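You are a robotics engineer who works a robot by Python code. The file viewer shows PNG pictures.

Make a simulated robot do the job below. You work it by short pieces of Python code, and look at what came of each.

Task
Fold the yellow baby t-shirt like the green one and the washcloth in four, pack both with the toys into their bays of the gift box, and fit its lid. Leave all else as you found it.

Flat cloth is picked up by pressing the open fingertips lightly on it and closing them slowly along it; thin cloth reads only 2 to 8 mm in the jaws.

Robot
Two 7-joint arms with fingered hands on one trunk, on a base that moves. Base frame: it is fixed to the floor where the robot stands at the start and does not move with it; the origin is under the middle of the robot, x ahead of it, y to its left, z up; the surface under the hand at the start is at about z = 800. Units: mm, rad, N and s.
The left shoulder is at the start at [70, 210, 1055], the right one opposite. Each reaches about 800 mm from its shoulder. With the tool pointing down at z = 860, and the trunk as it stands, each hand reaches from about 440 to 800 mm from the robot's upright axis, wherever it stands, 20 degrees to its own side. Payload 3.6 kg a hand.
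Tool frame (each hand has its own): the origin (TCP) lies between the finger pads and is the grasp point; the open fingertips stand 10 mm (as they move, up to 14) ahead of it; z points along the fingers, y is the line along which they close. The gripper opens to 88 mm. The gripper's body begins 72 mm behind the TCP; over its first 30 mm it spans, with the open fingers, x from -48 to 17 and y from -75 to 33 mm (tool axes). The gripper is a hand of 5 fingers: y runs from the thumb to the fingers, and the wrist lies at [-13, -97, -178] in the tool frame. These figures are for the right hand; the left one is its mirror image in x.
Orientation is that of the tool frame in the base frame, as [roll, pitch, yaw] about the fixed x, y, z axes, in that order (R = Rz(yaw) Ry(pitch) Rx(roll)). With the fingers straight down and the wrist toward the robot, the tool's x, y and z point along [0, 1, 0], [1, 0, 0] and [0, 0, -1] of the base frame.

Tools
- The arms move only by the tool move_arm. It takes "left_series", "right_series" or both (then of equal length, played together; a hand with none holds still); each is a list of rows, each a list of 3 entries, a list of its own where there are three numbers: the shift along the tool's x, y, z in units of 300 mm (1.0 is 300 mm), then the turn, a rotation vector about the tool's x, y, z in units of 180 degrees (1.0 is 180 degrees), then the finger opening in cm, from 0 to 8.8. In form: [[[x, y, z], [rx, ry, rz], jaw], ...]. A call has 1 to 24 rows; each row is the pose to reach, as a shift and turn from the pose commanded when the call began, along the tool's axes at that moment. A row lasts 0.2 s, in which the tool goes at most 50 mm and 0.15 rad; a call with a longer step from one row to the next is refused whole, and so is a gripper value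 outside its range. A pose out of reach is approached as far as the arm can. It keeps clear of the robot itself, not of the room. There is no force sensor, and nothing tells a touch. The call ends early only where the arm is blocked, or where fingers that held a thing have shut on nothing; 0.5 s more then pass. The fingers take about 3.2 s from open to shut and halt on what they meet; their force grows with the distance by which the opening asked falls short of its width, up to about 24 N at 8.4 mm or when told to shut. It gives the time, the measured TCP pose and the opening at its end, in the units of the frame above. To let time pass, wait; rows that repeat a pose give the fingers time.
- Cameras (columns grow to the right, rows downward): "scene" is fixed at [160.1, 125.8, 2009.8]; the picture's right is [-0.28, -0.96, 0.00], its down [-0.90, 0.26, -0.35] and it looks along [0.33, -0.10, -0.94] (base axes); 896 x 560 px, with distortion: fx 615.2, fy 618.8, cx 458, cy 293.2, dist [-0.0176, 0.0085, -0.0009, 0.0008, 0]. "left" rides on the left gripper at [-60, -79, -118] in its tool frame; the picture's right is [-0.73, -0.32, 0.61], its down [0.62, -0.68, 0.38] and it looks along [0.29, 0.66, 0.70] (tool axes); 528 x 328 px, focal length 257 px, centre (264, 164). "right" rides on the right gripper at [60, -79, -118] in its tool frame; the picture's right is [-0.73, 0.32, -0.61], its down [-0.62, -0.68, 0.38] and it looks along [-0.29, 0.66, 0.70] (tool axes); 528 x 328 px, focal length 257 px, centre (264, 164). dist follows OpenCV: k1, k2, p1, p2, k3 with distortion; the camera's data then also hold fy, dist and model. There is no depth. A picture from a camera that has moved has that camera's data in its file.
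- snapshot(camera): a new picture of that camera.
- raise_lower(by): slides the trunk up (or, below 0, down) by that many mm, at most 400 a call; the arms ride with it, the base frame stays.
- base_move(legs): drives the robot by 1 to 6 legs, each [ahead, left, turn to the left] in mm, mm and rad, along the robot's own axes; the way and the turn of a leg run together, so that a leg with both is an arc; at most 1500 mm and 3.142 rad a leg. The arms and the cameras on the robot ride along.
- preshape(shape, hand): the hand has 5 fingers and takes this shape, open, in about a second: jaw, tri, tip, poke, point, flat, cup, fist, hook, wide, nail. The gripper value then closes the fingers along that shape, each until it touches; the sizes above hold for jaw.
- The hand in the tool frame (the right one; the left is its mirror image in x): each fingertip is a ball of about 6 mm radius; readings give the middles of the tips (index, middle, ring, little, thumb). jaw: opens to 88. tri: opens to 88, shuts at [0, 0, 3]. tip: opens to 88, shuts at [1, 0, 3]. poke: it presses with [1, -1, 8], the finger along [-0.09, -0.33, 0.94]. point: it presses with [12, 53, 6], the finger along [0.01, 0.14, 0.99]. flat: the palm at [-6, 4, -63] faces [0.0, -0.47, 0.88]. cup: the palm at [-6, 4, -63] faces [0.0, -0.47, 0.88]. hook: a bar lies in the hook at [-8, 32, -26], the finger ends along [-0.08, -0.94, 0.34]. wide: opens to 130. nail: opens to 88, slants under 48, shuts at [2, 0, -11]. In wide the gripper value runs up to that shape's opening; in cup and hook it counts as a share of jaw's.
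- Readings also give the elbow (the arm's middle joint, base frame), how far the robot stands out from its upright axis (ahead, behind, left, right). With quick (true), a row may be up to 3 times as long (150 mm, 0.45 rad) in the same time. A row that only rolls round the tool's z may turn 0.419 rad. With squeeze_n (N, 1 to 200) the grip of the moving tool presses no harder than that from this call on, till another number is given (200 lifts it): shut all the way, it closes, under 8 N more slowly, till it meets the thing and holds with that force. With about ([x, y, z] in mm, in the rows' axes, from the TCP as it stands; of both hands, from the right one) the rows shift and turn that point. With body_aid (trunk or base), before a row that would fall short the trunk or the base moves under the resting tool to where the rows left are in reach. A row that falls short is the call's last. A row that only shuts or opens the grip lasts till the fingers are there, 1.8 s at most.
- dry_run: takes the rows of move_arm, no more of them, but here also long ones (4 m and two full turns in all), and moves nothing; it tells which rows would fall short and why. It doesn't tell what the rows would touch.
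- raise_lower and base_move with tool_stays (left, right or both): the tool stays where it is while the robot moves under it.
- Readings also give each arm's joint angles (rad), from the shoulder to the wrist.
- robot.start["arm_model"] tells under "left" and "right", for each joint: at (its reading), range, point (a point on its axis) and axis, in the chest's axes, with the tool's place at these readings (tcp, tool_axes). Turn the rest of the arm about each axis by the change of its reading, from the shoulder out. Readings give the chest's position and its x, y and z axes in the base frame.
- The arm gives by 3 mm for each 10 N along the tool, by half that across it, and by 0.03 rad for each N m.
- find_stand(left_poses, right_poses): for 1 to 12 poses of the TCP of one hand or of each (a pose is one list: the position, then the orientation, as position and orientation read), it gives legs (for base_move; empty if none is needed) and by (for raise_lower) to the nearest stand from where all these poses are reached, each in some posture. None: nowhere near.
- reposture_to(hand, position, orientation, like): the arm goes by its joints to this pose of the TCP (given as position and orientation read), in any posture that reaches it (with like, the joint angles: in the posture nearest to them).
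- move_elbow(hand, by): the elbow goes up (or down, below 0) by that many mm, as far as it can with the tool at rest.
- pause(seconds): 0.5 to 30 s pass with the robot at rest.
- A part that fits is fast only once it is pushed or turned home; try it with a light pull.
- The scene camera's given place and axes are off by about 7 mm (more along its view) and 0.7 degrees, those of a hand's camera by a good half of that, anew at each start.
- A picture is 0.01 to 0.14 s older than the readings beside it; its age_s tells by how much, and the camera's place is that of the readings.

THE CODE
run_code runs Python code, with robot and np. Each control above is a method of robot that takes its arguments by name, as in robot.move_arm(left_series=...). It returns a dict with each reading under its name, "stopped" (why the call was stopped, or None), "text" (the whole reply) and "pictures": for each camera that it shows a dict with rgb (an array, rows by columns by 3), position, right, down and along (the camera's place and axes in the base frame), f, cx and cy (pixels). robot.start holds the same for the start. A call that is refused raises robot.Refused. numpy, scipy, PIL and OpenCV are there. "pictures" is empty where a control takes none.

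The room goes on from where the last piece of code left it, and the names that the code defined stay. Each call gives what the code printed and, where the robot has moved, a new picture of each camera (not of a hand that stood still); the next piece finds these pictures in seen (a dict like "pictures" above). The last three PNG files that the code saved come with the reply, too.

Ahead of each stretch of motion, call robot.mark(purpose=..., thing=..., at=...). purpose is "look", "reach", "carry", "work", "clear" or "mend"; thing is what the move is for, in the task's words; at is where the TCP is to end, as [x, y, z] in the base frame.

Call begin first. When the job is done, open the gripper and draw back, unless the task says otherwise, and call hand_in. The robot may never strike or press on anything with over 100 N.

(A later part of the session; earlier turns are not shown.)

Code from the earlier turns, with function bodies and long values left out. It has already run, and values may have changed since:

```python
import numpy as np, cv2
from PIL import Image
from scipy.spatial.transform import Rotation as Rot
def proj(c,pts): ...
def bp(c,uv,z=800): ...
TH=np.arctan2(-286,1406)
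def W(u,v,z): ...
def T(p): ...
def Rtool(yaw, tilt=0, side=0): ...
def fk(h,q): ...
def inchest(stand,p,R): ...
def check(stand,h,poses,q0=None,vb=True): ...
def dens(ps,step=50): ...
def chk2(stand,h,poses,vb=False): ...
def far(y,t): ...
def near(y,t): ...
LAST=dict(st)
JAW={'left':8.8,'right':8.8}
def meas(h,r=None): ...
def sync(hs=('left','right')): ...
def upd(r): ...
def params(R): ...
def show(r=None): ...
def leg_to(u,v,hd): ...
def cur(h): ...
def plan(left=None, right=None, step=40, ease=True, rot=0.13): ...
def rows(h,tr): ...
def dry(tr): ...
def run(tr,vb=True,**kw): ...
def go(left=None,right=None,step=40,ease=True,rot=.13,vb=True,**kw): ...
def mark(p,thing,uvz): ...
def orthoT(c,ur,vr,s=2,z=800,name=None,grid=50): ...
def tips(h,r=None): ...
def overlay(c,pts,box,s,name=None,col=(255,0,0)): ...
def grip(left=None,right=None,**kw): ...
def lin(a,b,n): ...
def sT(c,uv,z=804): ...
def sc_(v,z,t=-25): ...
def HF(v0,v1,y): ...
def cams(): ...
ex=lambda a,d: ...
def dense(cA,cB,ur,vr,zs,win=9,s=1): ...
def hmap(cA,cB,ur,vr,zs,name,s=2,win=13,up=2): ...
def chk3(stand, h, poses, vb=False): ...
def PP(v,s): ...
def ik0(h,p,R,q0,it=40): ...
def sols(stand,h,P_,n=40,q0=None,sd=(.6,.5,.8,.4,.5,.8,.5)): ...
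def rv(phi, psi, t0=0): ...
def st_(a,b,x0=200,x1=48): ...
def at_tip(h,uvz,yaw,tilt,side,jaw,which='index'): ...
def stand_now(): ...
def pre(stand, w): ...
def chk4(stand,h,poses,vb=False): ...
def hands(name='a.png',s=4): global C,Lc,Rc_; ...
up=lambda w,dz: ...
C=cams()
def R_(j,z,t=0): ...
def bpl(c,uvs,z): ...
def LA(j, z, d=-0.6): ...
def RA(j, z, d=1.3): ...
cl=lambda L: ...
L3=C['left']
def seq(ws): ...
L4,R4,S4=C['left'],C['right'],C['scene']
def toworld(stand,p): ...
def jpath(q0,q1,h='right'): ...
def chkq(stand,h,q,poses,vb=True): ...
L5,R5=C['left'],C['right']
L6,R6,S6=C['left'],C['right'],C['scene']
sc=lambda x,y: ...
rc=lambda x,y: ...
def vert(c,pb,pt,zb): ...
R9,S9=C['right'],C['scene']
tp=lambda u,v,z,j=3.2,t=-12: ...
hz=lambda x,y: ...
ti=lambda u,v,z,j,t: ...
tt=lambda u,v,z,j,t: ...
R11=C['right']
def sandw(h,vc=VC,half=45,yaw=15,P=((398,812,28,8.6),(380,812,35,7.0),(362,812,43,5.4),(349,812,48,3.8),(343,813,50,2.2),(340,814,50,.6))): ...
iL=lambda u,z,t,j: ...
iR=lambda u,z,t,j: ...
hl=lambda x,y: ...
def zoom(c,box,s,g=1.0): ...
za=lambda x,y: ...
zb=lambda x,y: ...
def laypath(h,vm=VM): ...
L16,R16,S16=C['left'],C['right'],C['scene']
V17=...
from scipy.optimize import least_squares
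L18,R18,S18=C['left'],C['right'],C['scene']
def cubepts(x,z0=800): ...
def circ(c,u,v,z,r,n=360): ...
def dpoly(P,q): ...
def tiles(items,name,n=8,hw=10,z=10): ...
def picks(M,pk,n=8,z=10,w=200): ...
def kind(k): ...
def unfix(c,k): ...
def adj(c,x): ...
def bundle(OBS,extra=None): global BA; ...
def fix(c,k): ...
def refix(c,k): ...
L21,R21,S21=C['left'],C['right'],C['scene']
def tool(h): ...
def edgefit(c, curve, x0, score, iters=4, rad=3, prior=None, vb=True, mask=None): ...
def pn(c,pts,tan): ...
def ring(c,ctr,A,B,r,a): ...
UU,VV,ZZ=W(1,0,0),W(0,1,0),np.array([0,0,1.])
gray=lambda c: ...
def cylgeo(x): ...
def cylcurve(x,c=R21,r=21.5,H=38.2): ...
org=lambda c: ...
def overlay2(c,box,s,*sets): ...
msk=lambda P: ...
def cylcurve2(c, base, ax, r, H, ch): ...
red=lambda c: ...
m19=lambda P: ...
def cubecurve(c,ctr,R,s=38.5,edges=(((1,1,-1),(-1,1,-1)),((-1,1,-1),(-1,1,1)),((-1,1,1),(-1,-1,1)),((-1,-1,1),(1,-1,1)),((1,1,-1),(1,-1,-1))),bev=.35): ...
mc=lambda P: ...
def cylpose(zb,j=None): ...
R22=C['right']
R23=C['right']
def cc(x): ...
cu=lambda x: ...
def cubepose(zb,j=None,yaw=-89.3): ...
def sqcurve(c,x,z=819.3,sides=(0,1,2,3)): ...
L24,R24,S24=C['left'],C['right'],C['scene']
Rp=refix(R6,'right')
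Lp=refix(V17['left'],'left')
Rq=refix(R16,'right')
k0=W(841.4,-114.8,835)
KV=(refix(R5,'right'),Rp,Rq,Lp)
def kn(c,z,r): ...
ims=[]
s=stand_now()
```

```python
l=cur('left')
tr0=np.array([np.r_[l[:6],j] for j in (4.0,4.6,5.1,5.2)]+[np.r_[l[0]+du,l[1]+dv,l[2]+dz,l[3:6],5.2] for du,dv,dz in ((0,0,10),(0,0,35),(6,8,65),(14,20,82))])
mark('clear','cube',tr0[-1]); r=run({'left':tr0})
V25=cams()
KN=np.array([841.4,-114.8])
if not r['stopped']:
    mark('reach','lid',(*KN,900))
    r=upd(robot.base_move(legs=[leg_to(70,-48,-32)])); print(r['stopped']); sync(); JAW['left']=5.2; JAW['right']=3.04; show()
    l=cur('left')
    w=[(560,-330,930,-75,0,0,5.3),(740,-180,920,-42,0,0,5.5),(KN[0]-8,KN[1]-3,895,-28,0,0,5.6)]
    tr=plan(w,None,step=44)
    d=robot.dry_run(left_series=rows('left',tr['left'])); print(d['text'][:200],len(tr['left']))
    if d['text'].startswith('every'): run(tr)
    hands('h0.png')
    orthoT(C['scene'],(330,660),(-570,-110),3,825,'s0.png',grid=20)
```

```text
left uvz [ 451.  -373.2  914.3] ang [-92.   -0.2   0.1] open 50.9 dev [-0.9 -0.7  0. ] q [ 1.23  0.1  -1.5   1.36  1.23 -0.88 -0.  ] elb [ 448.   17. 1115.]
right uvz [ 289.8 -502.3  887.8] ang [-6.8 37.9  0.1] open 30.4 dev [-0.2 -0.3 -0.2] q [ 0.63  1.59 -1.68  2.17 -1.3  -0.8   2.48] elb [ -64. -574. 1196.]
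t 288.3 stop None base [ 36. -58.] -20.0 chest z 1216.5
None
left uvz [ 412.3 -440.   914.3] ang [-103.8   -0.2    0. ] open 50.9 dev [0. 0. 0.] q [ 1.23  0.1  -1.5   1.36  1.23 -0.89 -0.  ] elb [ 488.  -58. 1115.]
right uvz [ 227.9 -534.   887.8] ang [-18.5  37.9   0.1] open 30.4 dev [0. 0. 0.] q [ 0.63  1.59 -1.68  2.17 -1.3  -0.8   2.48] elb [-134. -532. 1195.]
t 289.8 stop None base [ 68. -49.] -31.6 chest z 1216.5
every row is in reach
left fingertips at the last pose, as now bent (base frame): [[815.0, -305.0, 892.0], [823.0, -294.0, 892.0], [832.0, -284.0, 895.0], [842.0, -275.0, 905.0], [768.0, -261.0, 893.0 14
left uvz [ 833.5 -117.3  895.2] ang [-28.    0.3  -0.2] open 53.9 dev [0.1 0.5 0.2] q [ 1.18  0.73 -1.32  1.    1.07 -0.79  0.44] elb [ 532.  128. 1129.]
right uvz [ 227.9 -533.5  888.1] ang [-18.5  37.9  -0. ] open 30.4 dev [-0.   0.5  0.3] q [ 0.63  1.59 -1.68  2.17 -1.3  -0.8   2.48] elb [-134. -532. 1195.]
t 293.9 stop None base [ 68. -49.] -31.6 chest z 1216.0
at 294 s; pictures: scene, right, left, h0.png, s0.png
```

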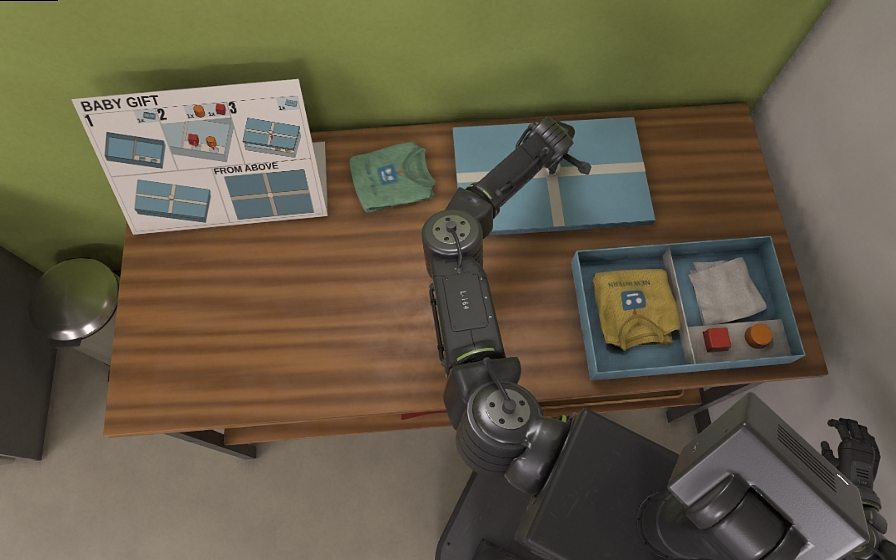

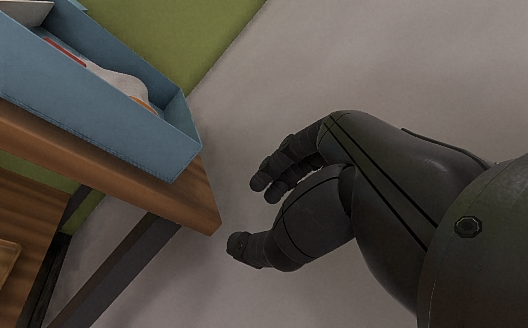

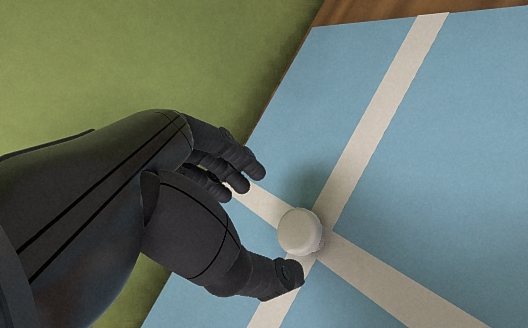

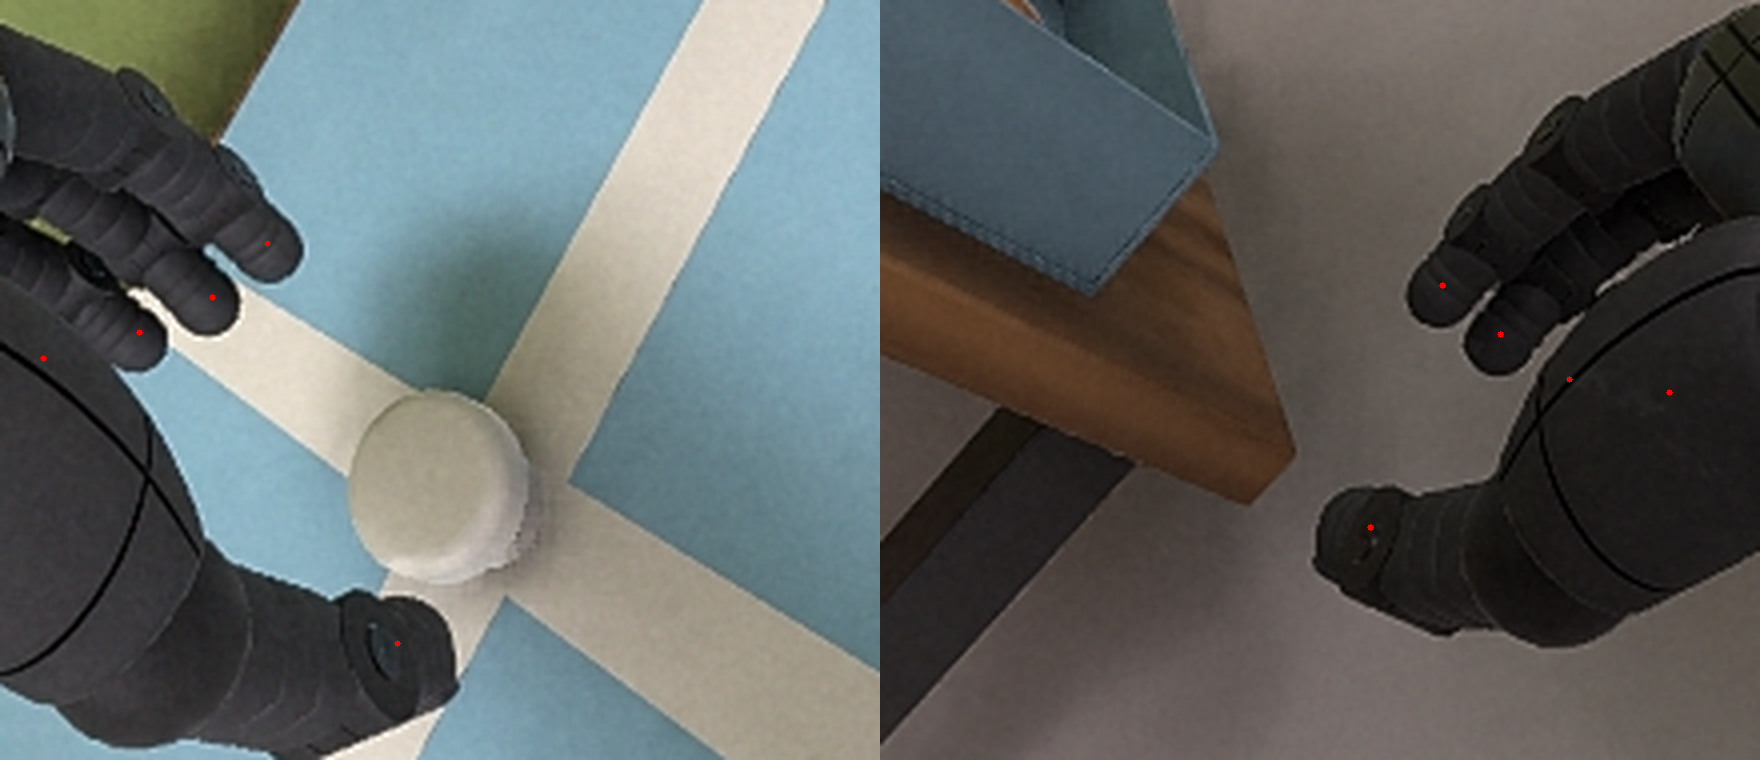

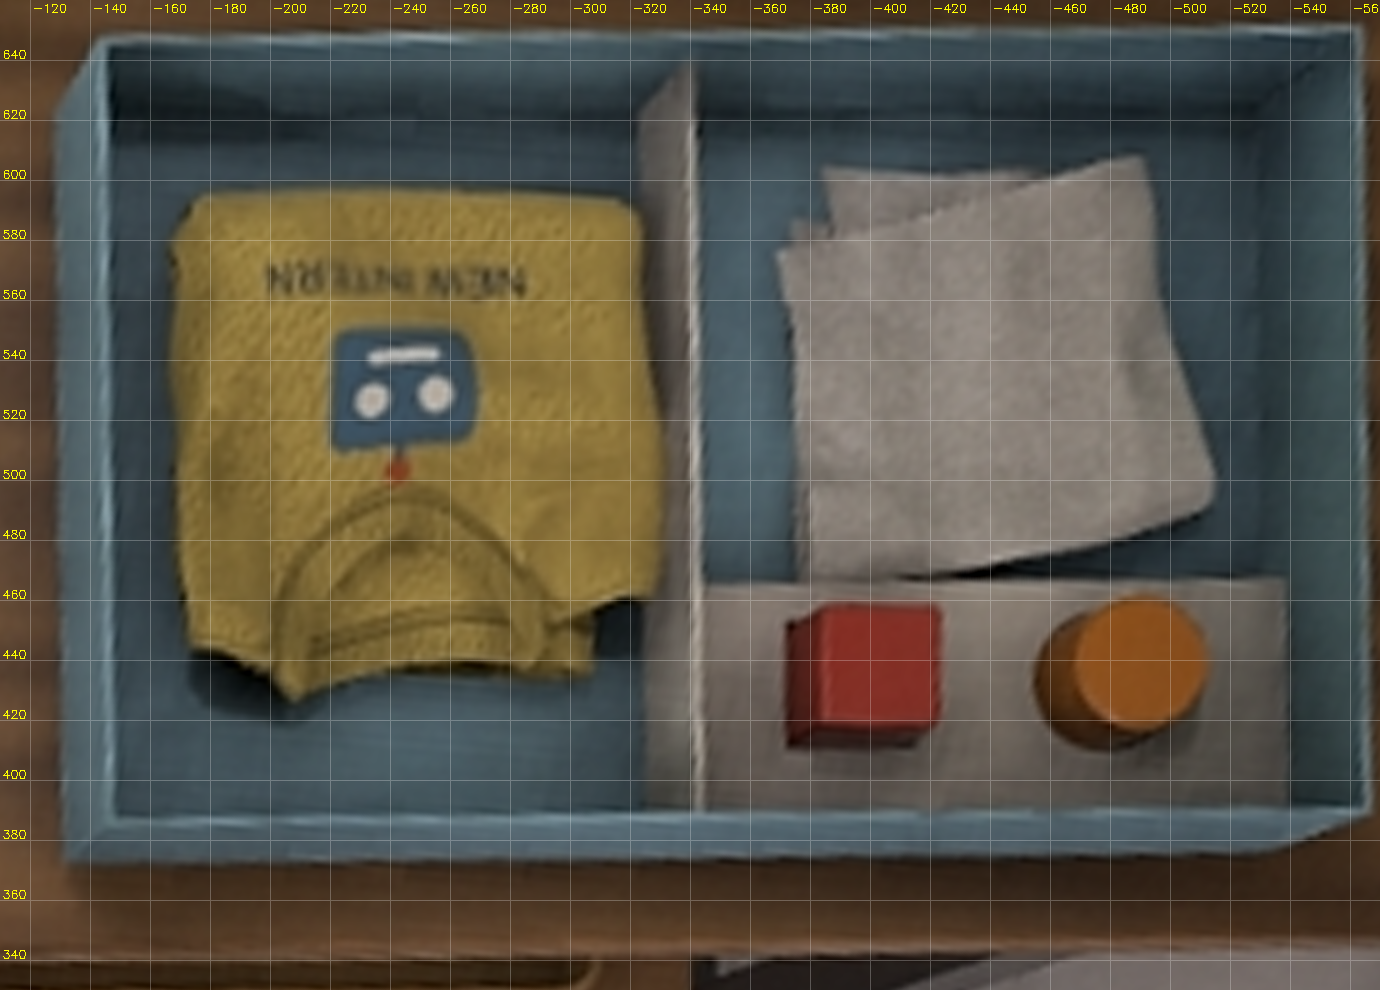

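```python
L26,R26,S26=C['left'],C['right'],C['scene']
LU,LV=265.8,420.2
def seg(c,o,R,a,b,n=20):
    a=np.array(a,float);b=np.array(b,float);t=np.linspace(0,1,n)[:,None];d=(b-a)/np.linalg.norm(b-a)
    return pn(c,o+(a+(b-a)*t)@R.T,np.tile(R@d,(n,1)))
def frame(x):  # u,v,z,yaw,rx,ry (deg) -> origin, axes
    return W(*x[:3]),Rot.from_euler('z',TH+np.radians(x[3])).as_matrix()@Rot.from_rotvec(np.radians([x[4],x[5],0])).as_matrix()
def lidcurveL(c,x,rw=12):
    o,R=frame(x);a,b=LU/2,LV/2
    S_=[((a,-b+5,0),(a,-40,0)),((a-5,-b,0),(-a+40,-b,0)),((rw,-b+5,0),(rw,-35,0)),((-rw,-b+5,0),(-rw,-20,0)),((-20,rw,0),(-80,rw,0)),((-20,-rw,0),(-90,-rw,0)),((45,-rw,0),(75,-rw,0))]
    out=[seg(c,o,R,*s) for s in S_];return np.vstack([p for p,n in out]),np.vstack([n for p,n in out])
inb=lambda P:(P[:,0]>3)&(P[:,0]<524)&(P[:,1]>3)&(P[:,1]<324)
blue=lambda c:c['rgb'][...,2].astype(float)-c['rgb'][...,0]
x,E=edgefit(L26,lambda x:lidcurveL(L26,[*x[:4],0,0],x[4]),[841.4,-114.8,822.5,-.14,12],blue(L26),mask=inb,rad=5);print(x.round(2));RW=x[4];XL=x
x6,E=edgefit(L26,lambda x:lidcurveL(L26,x,RW),[*x[:4],0,0],blue(L26),mask=inb,rad=2);print(x6.round(2))
Image.fromarray(overlay2(L26,(128,0,528,328),3,E,ring(L26,W(XL[0],XL[1],847),UU,VV,15,np.linspace(0,6.28,30))[0],ring(L26,W(XL[0],XL[1],839),UU,VV,16.5,np.linspace(0,6.28,30))[0])).save('a.png')
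```

```text
n 134 rms px 0.22
[ 8.4182e+02 -1.1458e+02  8.2333e+02 -4.0000e-02  1.2200e+01]
n 134 rms px 0.15
[ 8.4190e+02 -1.1457e+02  8.2305e+02 -6.0000e-02 -1.5000e-01  2.4000e-01]
at 294 s; pictures: a.png
```

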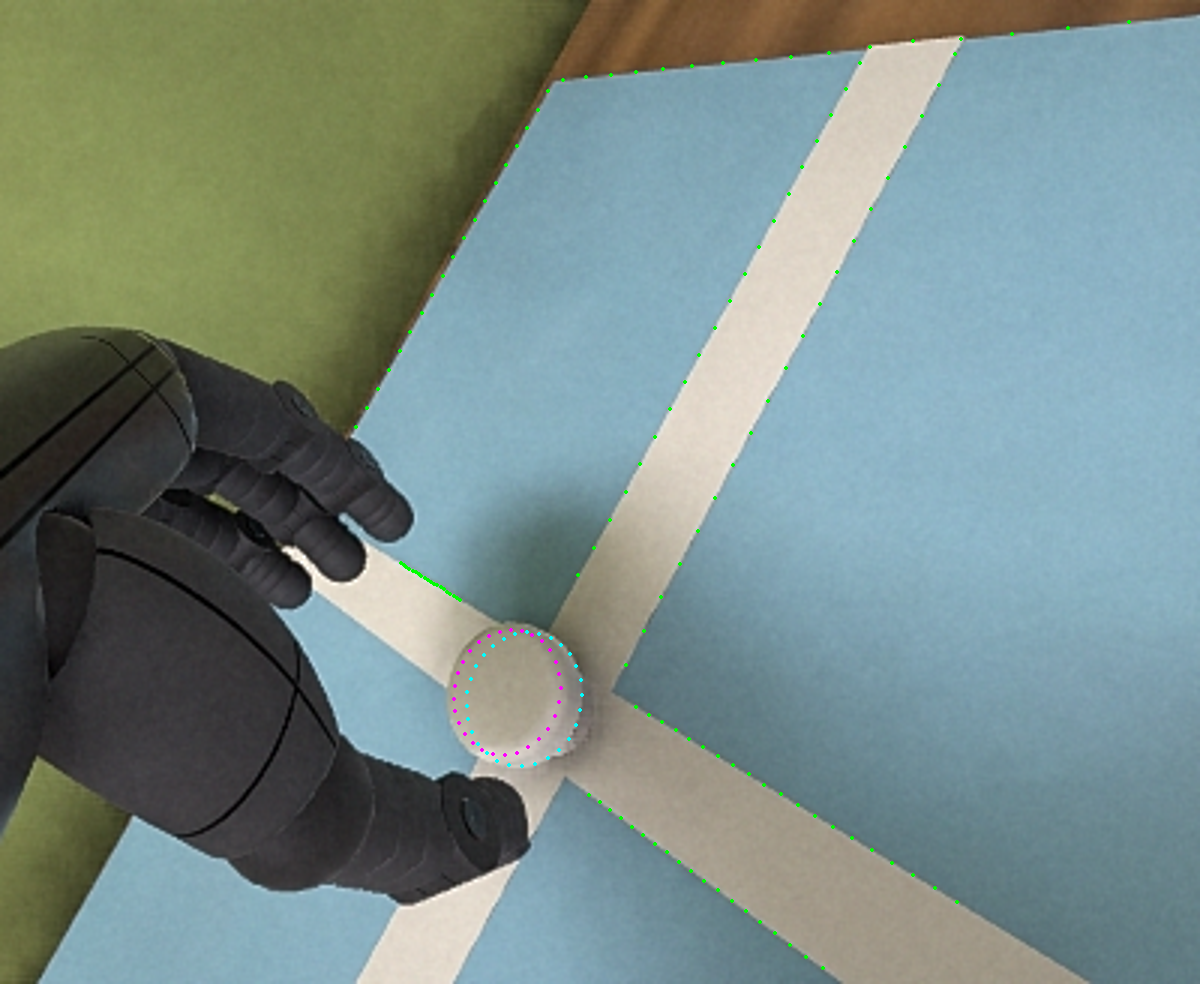

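```python
KN=np.array([841.8,-114.6]);JAW['left']=5.4
R_=Rtool(-28,0,0);p=T(W(*KN,835)-R_[:,0]*1.5-R_[:,1]*0.5)
w=[(p[0]-.5,p[1]-.3,862,-28,0,0,5.2),(p[0],p[1]-.4,835,-28,0,0,4.8)]
mark('reach','lid',w[-1]); r=go(w,None,step=22)
if not r['stopped'] and abs(T(LAST['left_position'])[2]-835)<2:
    Lx=cams()['left']
    x,E=edgefit(Lx,lambda x:lidcurveL(Lx,[*x[:4],0,0],RW),[841.8,-114.6,823,0],blue(Lx),mask=lambda P:inb(P)&(P[:,0]>292),rad=3);print(x.round(2))
    grip([1.6,1.6],None,squeeze_n=200)
hands('h0.png'); print(np.round(LAST['left_fingertips'],1).tolist())
```

```text
left uvz [ 840.6 -116.2  835.5] ang [-28.    0.2  -0.2] open 47.7 dev [-0.  -0.1  0.5] q [ 1.1   0.61 -1.3   0.75  1.12 -0.66  0.3 ] elb [ 525.   96. 1102.]
right uvz [ 227.8 -533.6  888. ] ang [-18.5  37.9  -0. ] open 30.4 dev [-0.1  0.4  0.2] q [ 0.63  1.59 -1.68  2.17 -1.3  -0.8   2.48] elb [-134. -532. 1196.]
t 295.3 stop None base [ 68. -49.] -31.6 chest z 1216.0
n 61 rms px 0.14
[ 8.4221e+02 -1.1431e+02  8.2347e+02  1.0000e-02]
left uvz [ 841.1 -116.3  835.3] ang [-28.    0.5  -0.2] open 19.5 dev [ 0.4 -0.2  0.3] q [ 1.1   0.61 -1.3   0.76  1.12 -0.65  0.31] elb [ 525.   97. 1102.]
right uvz [ 227.9 -533.5  888.1] ang [-18.5  37.9  -0. ] open 30.4 dev [-0.   0.5  0.3] q [ 0.63  1.59 -1.68  2.17 -1.3  -0.8   2.48] elb [-134. -532. 1196.]
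t 297.0 stop None base [ 68. -49.] -31.6 chest z 1216.0
[[-4.6, 16.0, 2.8], [8.9, 15.9, 3.4], [22.7, 10.4, -0.4], [35.7, 11.3, -9.4], [0.1, -14.9, 2.2]]
at 297 s; pictures: scene, left, h0.png
```

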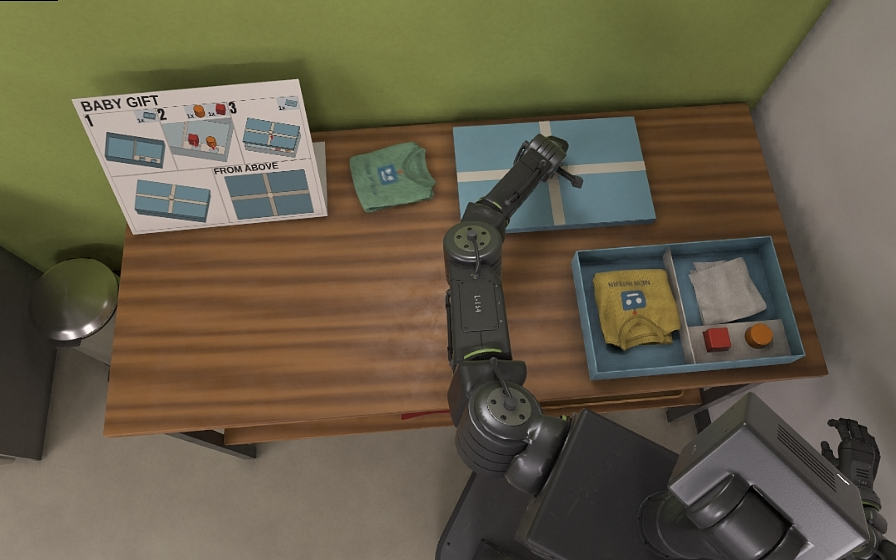

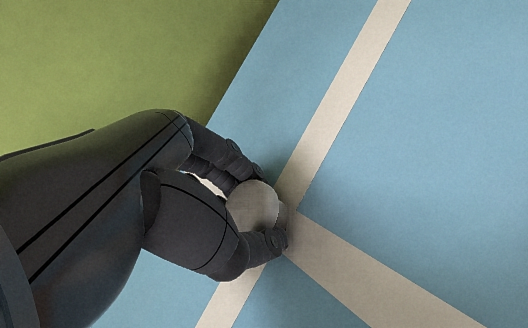

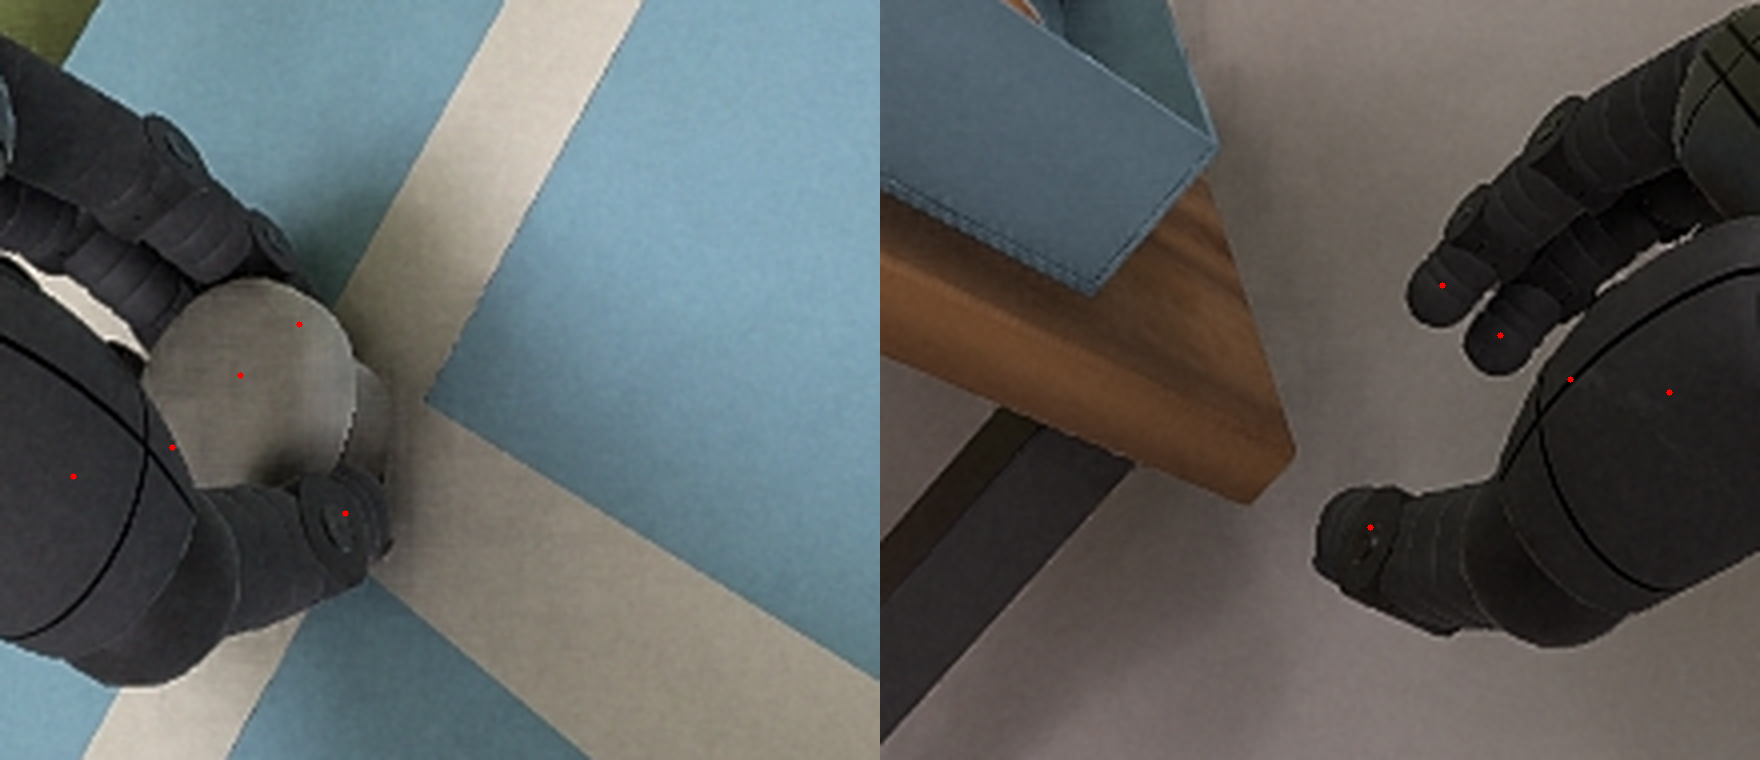

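```python
l=cur('left');l[6]=1.25
tr=np.array([up(l,d) for d in (0,2,7,16,30,46,60,70,74)]);tr[4:,0]-=(2,6,12,18,21);tr[4:,1]-=(1,3,7,11,13)
mark('carry','lid',tr[-1]); run({'left':tr})
hands('h0.png')
def lidcurveL2(c,x,rw=RW):
    o,R=frame(x);a,b=LU/2,LV/2
    S_=[((a,-b+25,0),(a,-40,0)),((rw,-b+15,0),(rw,-35,0)),((-rw,-b+15,0),(-rw,-18,0)),((-25,rw,0),(-70,rw,0)),((-16,-rw,0),(-80,-rw,0)),((-rw,30,0),(-rw,60,0)),((rw,45,0),(rw,65,0))]
    out=[seg(c,o,R,*s) for s in S_];return np.vstack([p for p,n in out]),np.vstack([n for p,n in out])
def lidfit(c,x0,rad=6):
    return edgefit(c,lambda x:lidcurveL2(c,x),x0,blue(c),mask=inb,rad=rad,iters=5)
p=T(LAST['left_position']);L27=C['left']
x,E=lidfit(L27,[p[0]+1.2,p[1]+1.7,p[2]-12,0,0,0],10);x,E=lidfit(L27,x,3);print(x.round(2))
Image.fromarray(overlay2(L27,(128,0,528,328),3,E,lidcurveL2(L27,x)[0])).save('a.png');print(np.round(LAST['left_fingertips'],1).tolist())
```

```text
left uvz [ 819.6 -128.6  909.5] ang [-27.9   0.3  -0.2] open 18.4 dev [-0.1  0.5  0.5] q [ 1.2   0.76 -1.34  1.1   1.02 -0.84  0.54] elb [ 533.  135. 1136.]
right uvz [ 228.  -533.5  888.1] ang [-18.5  37.9  -0. ] open 30.4 dev [0.1 0.5 0.3] q [ 0.62  1.59 -1.68  2.16 -1.3  -0.8   2.48] elb [-134. -532. 1196.]
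t 299.6 stop None base [ 68. -49.] -31.6 chest z 1217.4
n 123 rms px 0.14
n 123 rms px 0.13
[ 8.2146e+02 -1.2741e+02  8.9914e+02 -5.3000e-01 -4.1000e-01  3.8900e+00]
[[-6.5, 15.4, 2.8], [10.2, 14.0, 3.5], [22.7, 10.4, -0.4], [35.7, 11.3, -9.4], [0.1, -14.9, 2.2]]
at 300 s; pictures: scene, left, h0.png, a.png
```

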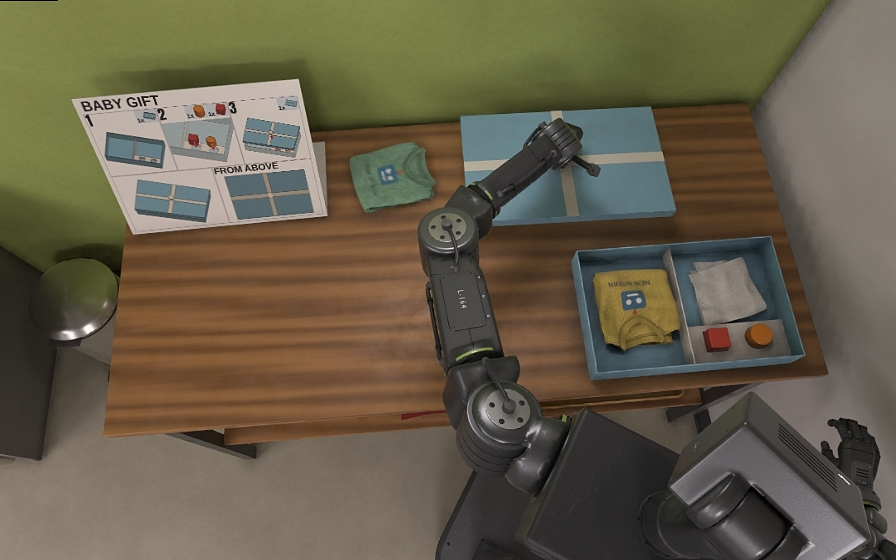

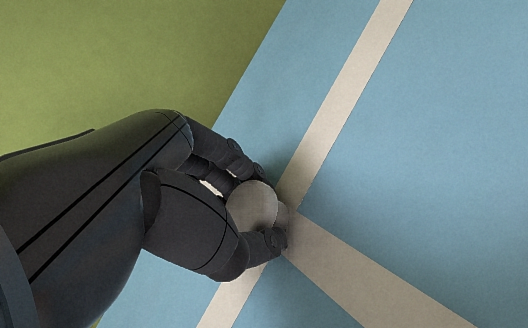

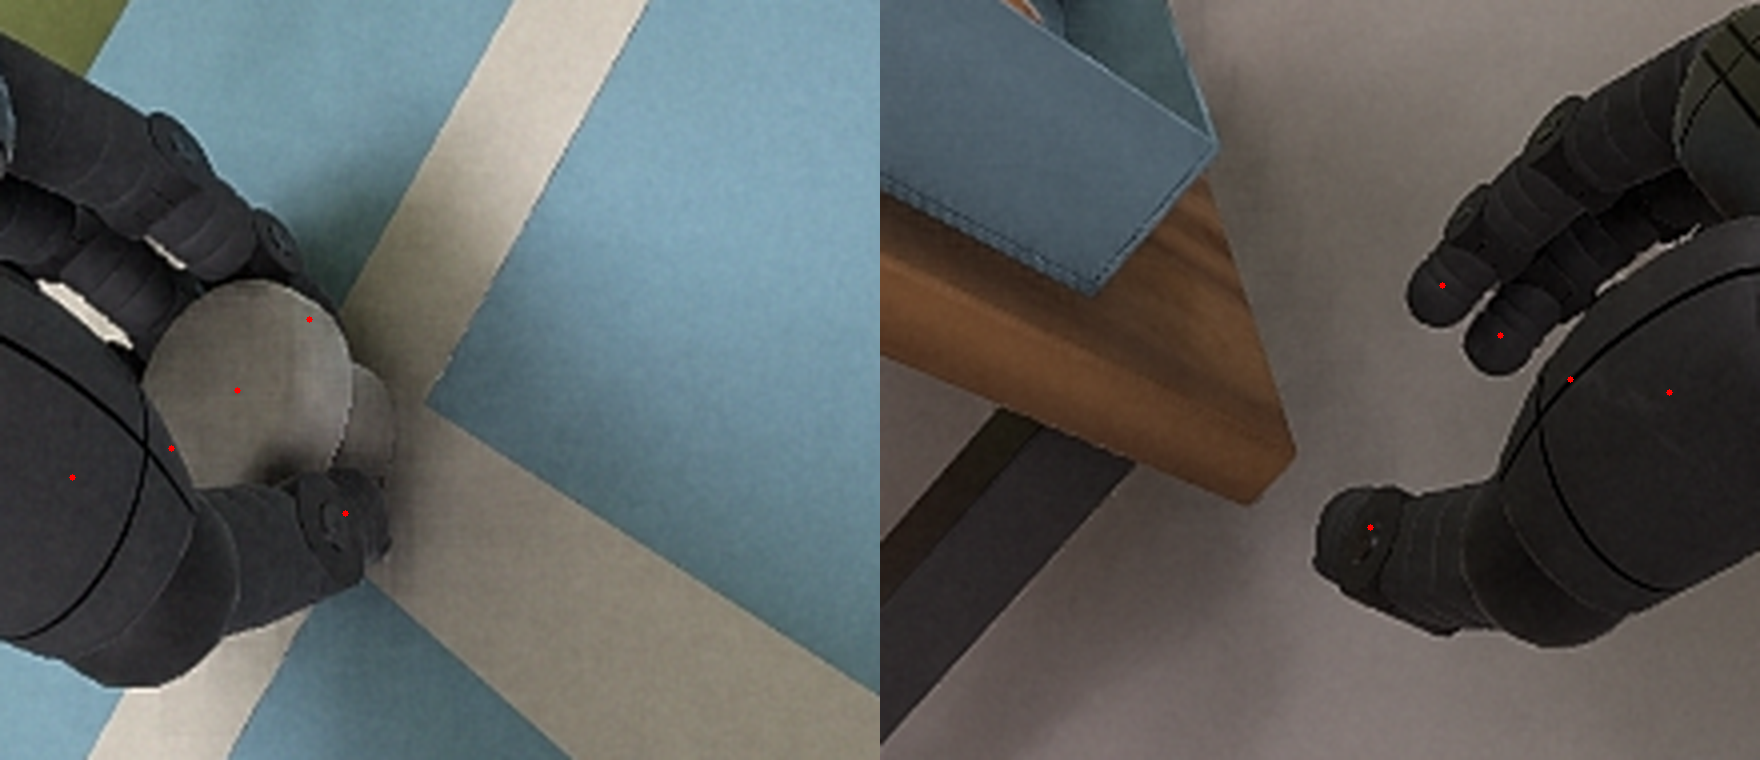

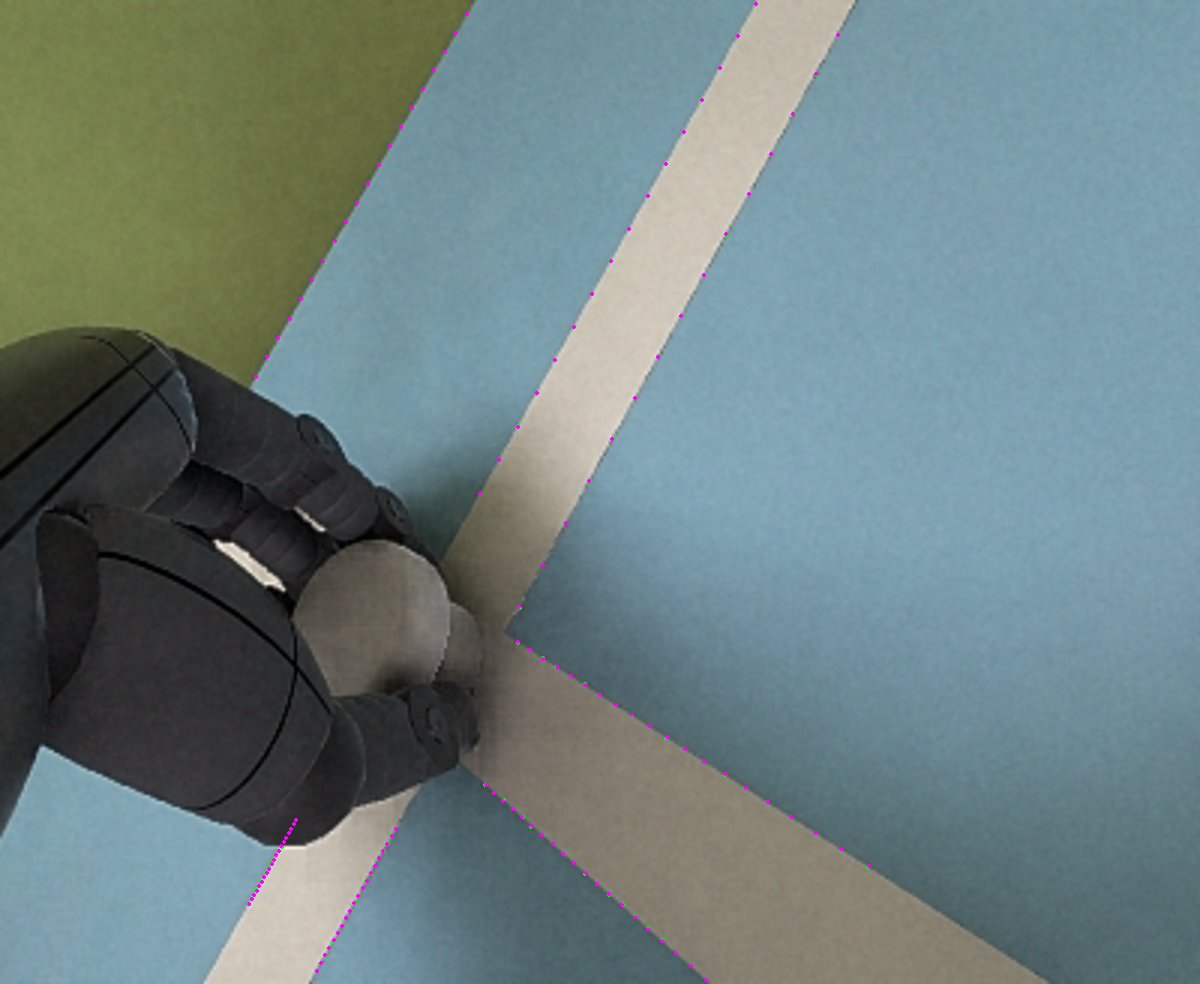

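```python
pL,RL=tool('left');o,R=frame(x);LID_p=RL.T@(o-pL);LID_R=RL.T@R;print(LID_p.round(1))
def boxcurve(c,b):
    u,v,a,lu,lv,H=b;o,R=frame([u,v,0,a,0,0]);cam=R.T@(c['position']-o);A,B=lu/2,lv/2;out=[]
    for p,q,outside in(((A,-B+4),(A,B-4),cam[0]>A),((-A,-B+4),(-A,B-4),cam[0]<-A),((-A+4,B),(A-4,B),cam[1]>B),((-A+4,-B),(A-4,-B),cam[1]<-B)):
        z=800.3 if outside else H; out.append(seg(c,o,R,(*p,z),(*q,z),60))
    return np.vstack([p for p,n in out]),np.vstack([n for p,n in out])
from scipy.ndimage import map_coordinates,gaussian_filter
def snap(c,P,N,rad=2.5,thr=25):
    im=gaussian_filter(blue(c),.5);h,w=im.shape;t=np.arange(-rad,rad+.01,.1);Q=P[:,None]+N[:,None]*t[None,:,None]
    val=map_coordinates(im,[Q[...,1],Q[...,0]],order=3,mode='nearest');g=np.abs(np.gradient(val,axis=1));k=g.argmax(1)
    ok=(k>0)&(k<len(t)-1)&(np.abs(val[:,0]-val[:,-1])>thr)&(np.maximum(val[:,0],val[:,-1])>12)&(np.minimum(val[:,0],val[:,-1])<-12)&(P[:,0]>3)&(P[:,0]<w-4)&(P[:,1]>3)&(P[:,1]<h-4)
    return Q[np.arange(len(P)),k],ok
BV={'R21':R21,'R22':R22,'R23':R23,'L21':L21,'L24':L24,'R24':R24,'R26':R26,'L25':V25['left'],'L16':refix(L16,'left'),'R16':refix(R16,'right'),'R17':refix(V17['right'],'right'),'R11':refix(R11,'right'),'R9':refix(R9,'right'),'L3':refix(L3,'left'),'L4':refix(L4,'left'),'S':S26}
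b=np.array([507.4,-340.3,.55,256.3,409.9,858.9])
for it in range(3):
    SN={k:(*snap(c,*boxcurve(c,b)),boxcurve(c,b)[1]) for k,c in BV.items()}
    def res(y):
        r=[]
        for k,c in BV.items():
            E,ok,N=SN[k]; r+=list(((boxcurve(c,y)[0]-E)*N).sum(1)[ok]/.4)
        return np.array(r)
    with np.errstate(all='ignore'): b=least_squares(res,b,loss='soft_l1').x
print(np.round(b,2).tolist())
for k,c in BV.items():
    E,ok,N=SN[k];e=((boxcurve(c,b)[0]-E)*N).sum(1);print(k,[(int(ok[i*60:i*60+60].sum()),round(float(np.median(e[i*60:i*60+60][ok[i*60:i*60+60]])),2)) if ok[i*60:i*60+60].sum()>3 else '-' for i in range(4)])
BOX=b
```

```text
[ 2.   1.  10.4]
[507.49, -340.38, 0.49, 257.2, 410.86, 858.83]
R21 [(25, 0.1), (25, -0.0), '-', (23, -0.2)]
R22 [(12, -0.25), (22, 0.19), '-', (14, -0.29)]
R23 [(7, -0.3), (16, -0.11), '-', (23, -0.19)]
L21 [(27, -0.2), (23, -0.2), (57, 0.77), (10, 0.1)]
L24 ['-', (34, -0.2), '-', '-']
R24 [(19, -0.5), (29, -0.0), '-', (56, -0.1)]
R26 [(26, -0.2), (23, 0.4), '-', (60, 0.0)]
L25 [(11, 0.1), (36, 0.05), '-', '-']
L16 [(20, -0.8), (5, 0.4), (36, 1.48), '-']
R16 [(18, -0.5), '-', (47, -0.24), '-']
R17 ['-', '-', (31, -0.96), '-']
R11 [(10, -0.0), '-', (17, -0.34), (17, -0.3)]
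R9 [(17, 0.3), '-', '-', (16, 0.21)]
L3 [(53, -0.0), '-', (60, -0.11), '-']
L4 [(44, -0.1), '-', (44, -0.02), (9, 0.5)]
S [(60, 0.29), (60, 0.0), (60, -0.11), (60, 0.2)]
at 300 s; pictures: none, as the robot has not moved
```

```python
def lidpose(u,v,z,yaw=None,rx=0,ry=0,j=None):
    o,R=frame([u,v,z,BOX[2] if yaw is None else yaw,rx,ry]);Rt=R@LID_R.T
    return (*T(o-Rt@LID_p),*params(Rt),JAW['left'] if j is None else j)
w=[lidpose(770,-165,912,0,0,1.5),lidpose(640,-255,915),lidpose(535,-325,908),lidpose(BOX[0],BOX[1],889)]
print(np.round(w[-1],1))
tr=plan(w,None,step=30)
d=robot.dry_run(left_series=rows('left',tr['left'])); print(d['text'][:200],len(tr['left']))
if d['text'].startswith('every'):
    mark('carry','lid',w[-1]); run(tr)
    hands('h0.png')
    pL,RL=tool('left');L28=C['left']
    x,E=lidfit(L28,[BOX[0],BOX[1],889,BOX[2],0,0],6);x,E=lidfit(L28,x,3);print(x.round(2))
    Image.fromarray(zoom(C['right'],(0,0,264,240),5,.8)).save('a.png')
    Image.fromarray(zoom(C['scene'],(560,200,840,400),5,.9)).save('s0.png')
```

```text
[ 504.9 -341.7  899.2  -27.     3.6    2.     1.2]
every row is in reach
left fingertips at the last pose, as now bent (base frame): [[435.0, -449.0, 897.0], [444.0, -436.0, 898.0], [449.0, -423.0, 901.0], [457.0, -414.0, 911.0], [415.0, -426.0, 897.0 15
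left uvz [ 504.8 -341.8  899.4] ang [-26.8   3.4   1.9] open 19.0 dev [-0.2 -0.1  0.2] q [ 1.52  0.2  -1.98  1.7   0.74 -1.32  1.86] elb [ 516.  -39. 1191.]
right uvz [ 227.6 -534.   887.8] ang [-18.6  37.9   0.1] open 30.4 dev [-0.3 -0.1  0. ] q [ 0.63  1.59 -1.68  2.17 -1.3  -0.8   2.48] elb [-134. -532. 1195.]
t 303.7 stop None base [ 68. -49.] -31.6 chest z 1215.8
n 121 rms px 0.13
n 121 rms px 0.13
[ 5.0702e+02 -3.4031e+02  8.8960e+02  2.0000e-02 -1.0300e+00  8.3000e-01]
at 304 s; pictures: scene, left, h0.png, a.png, s0.png
```

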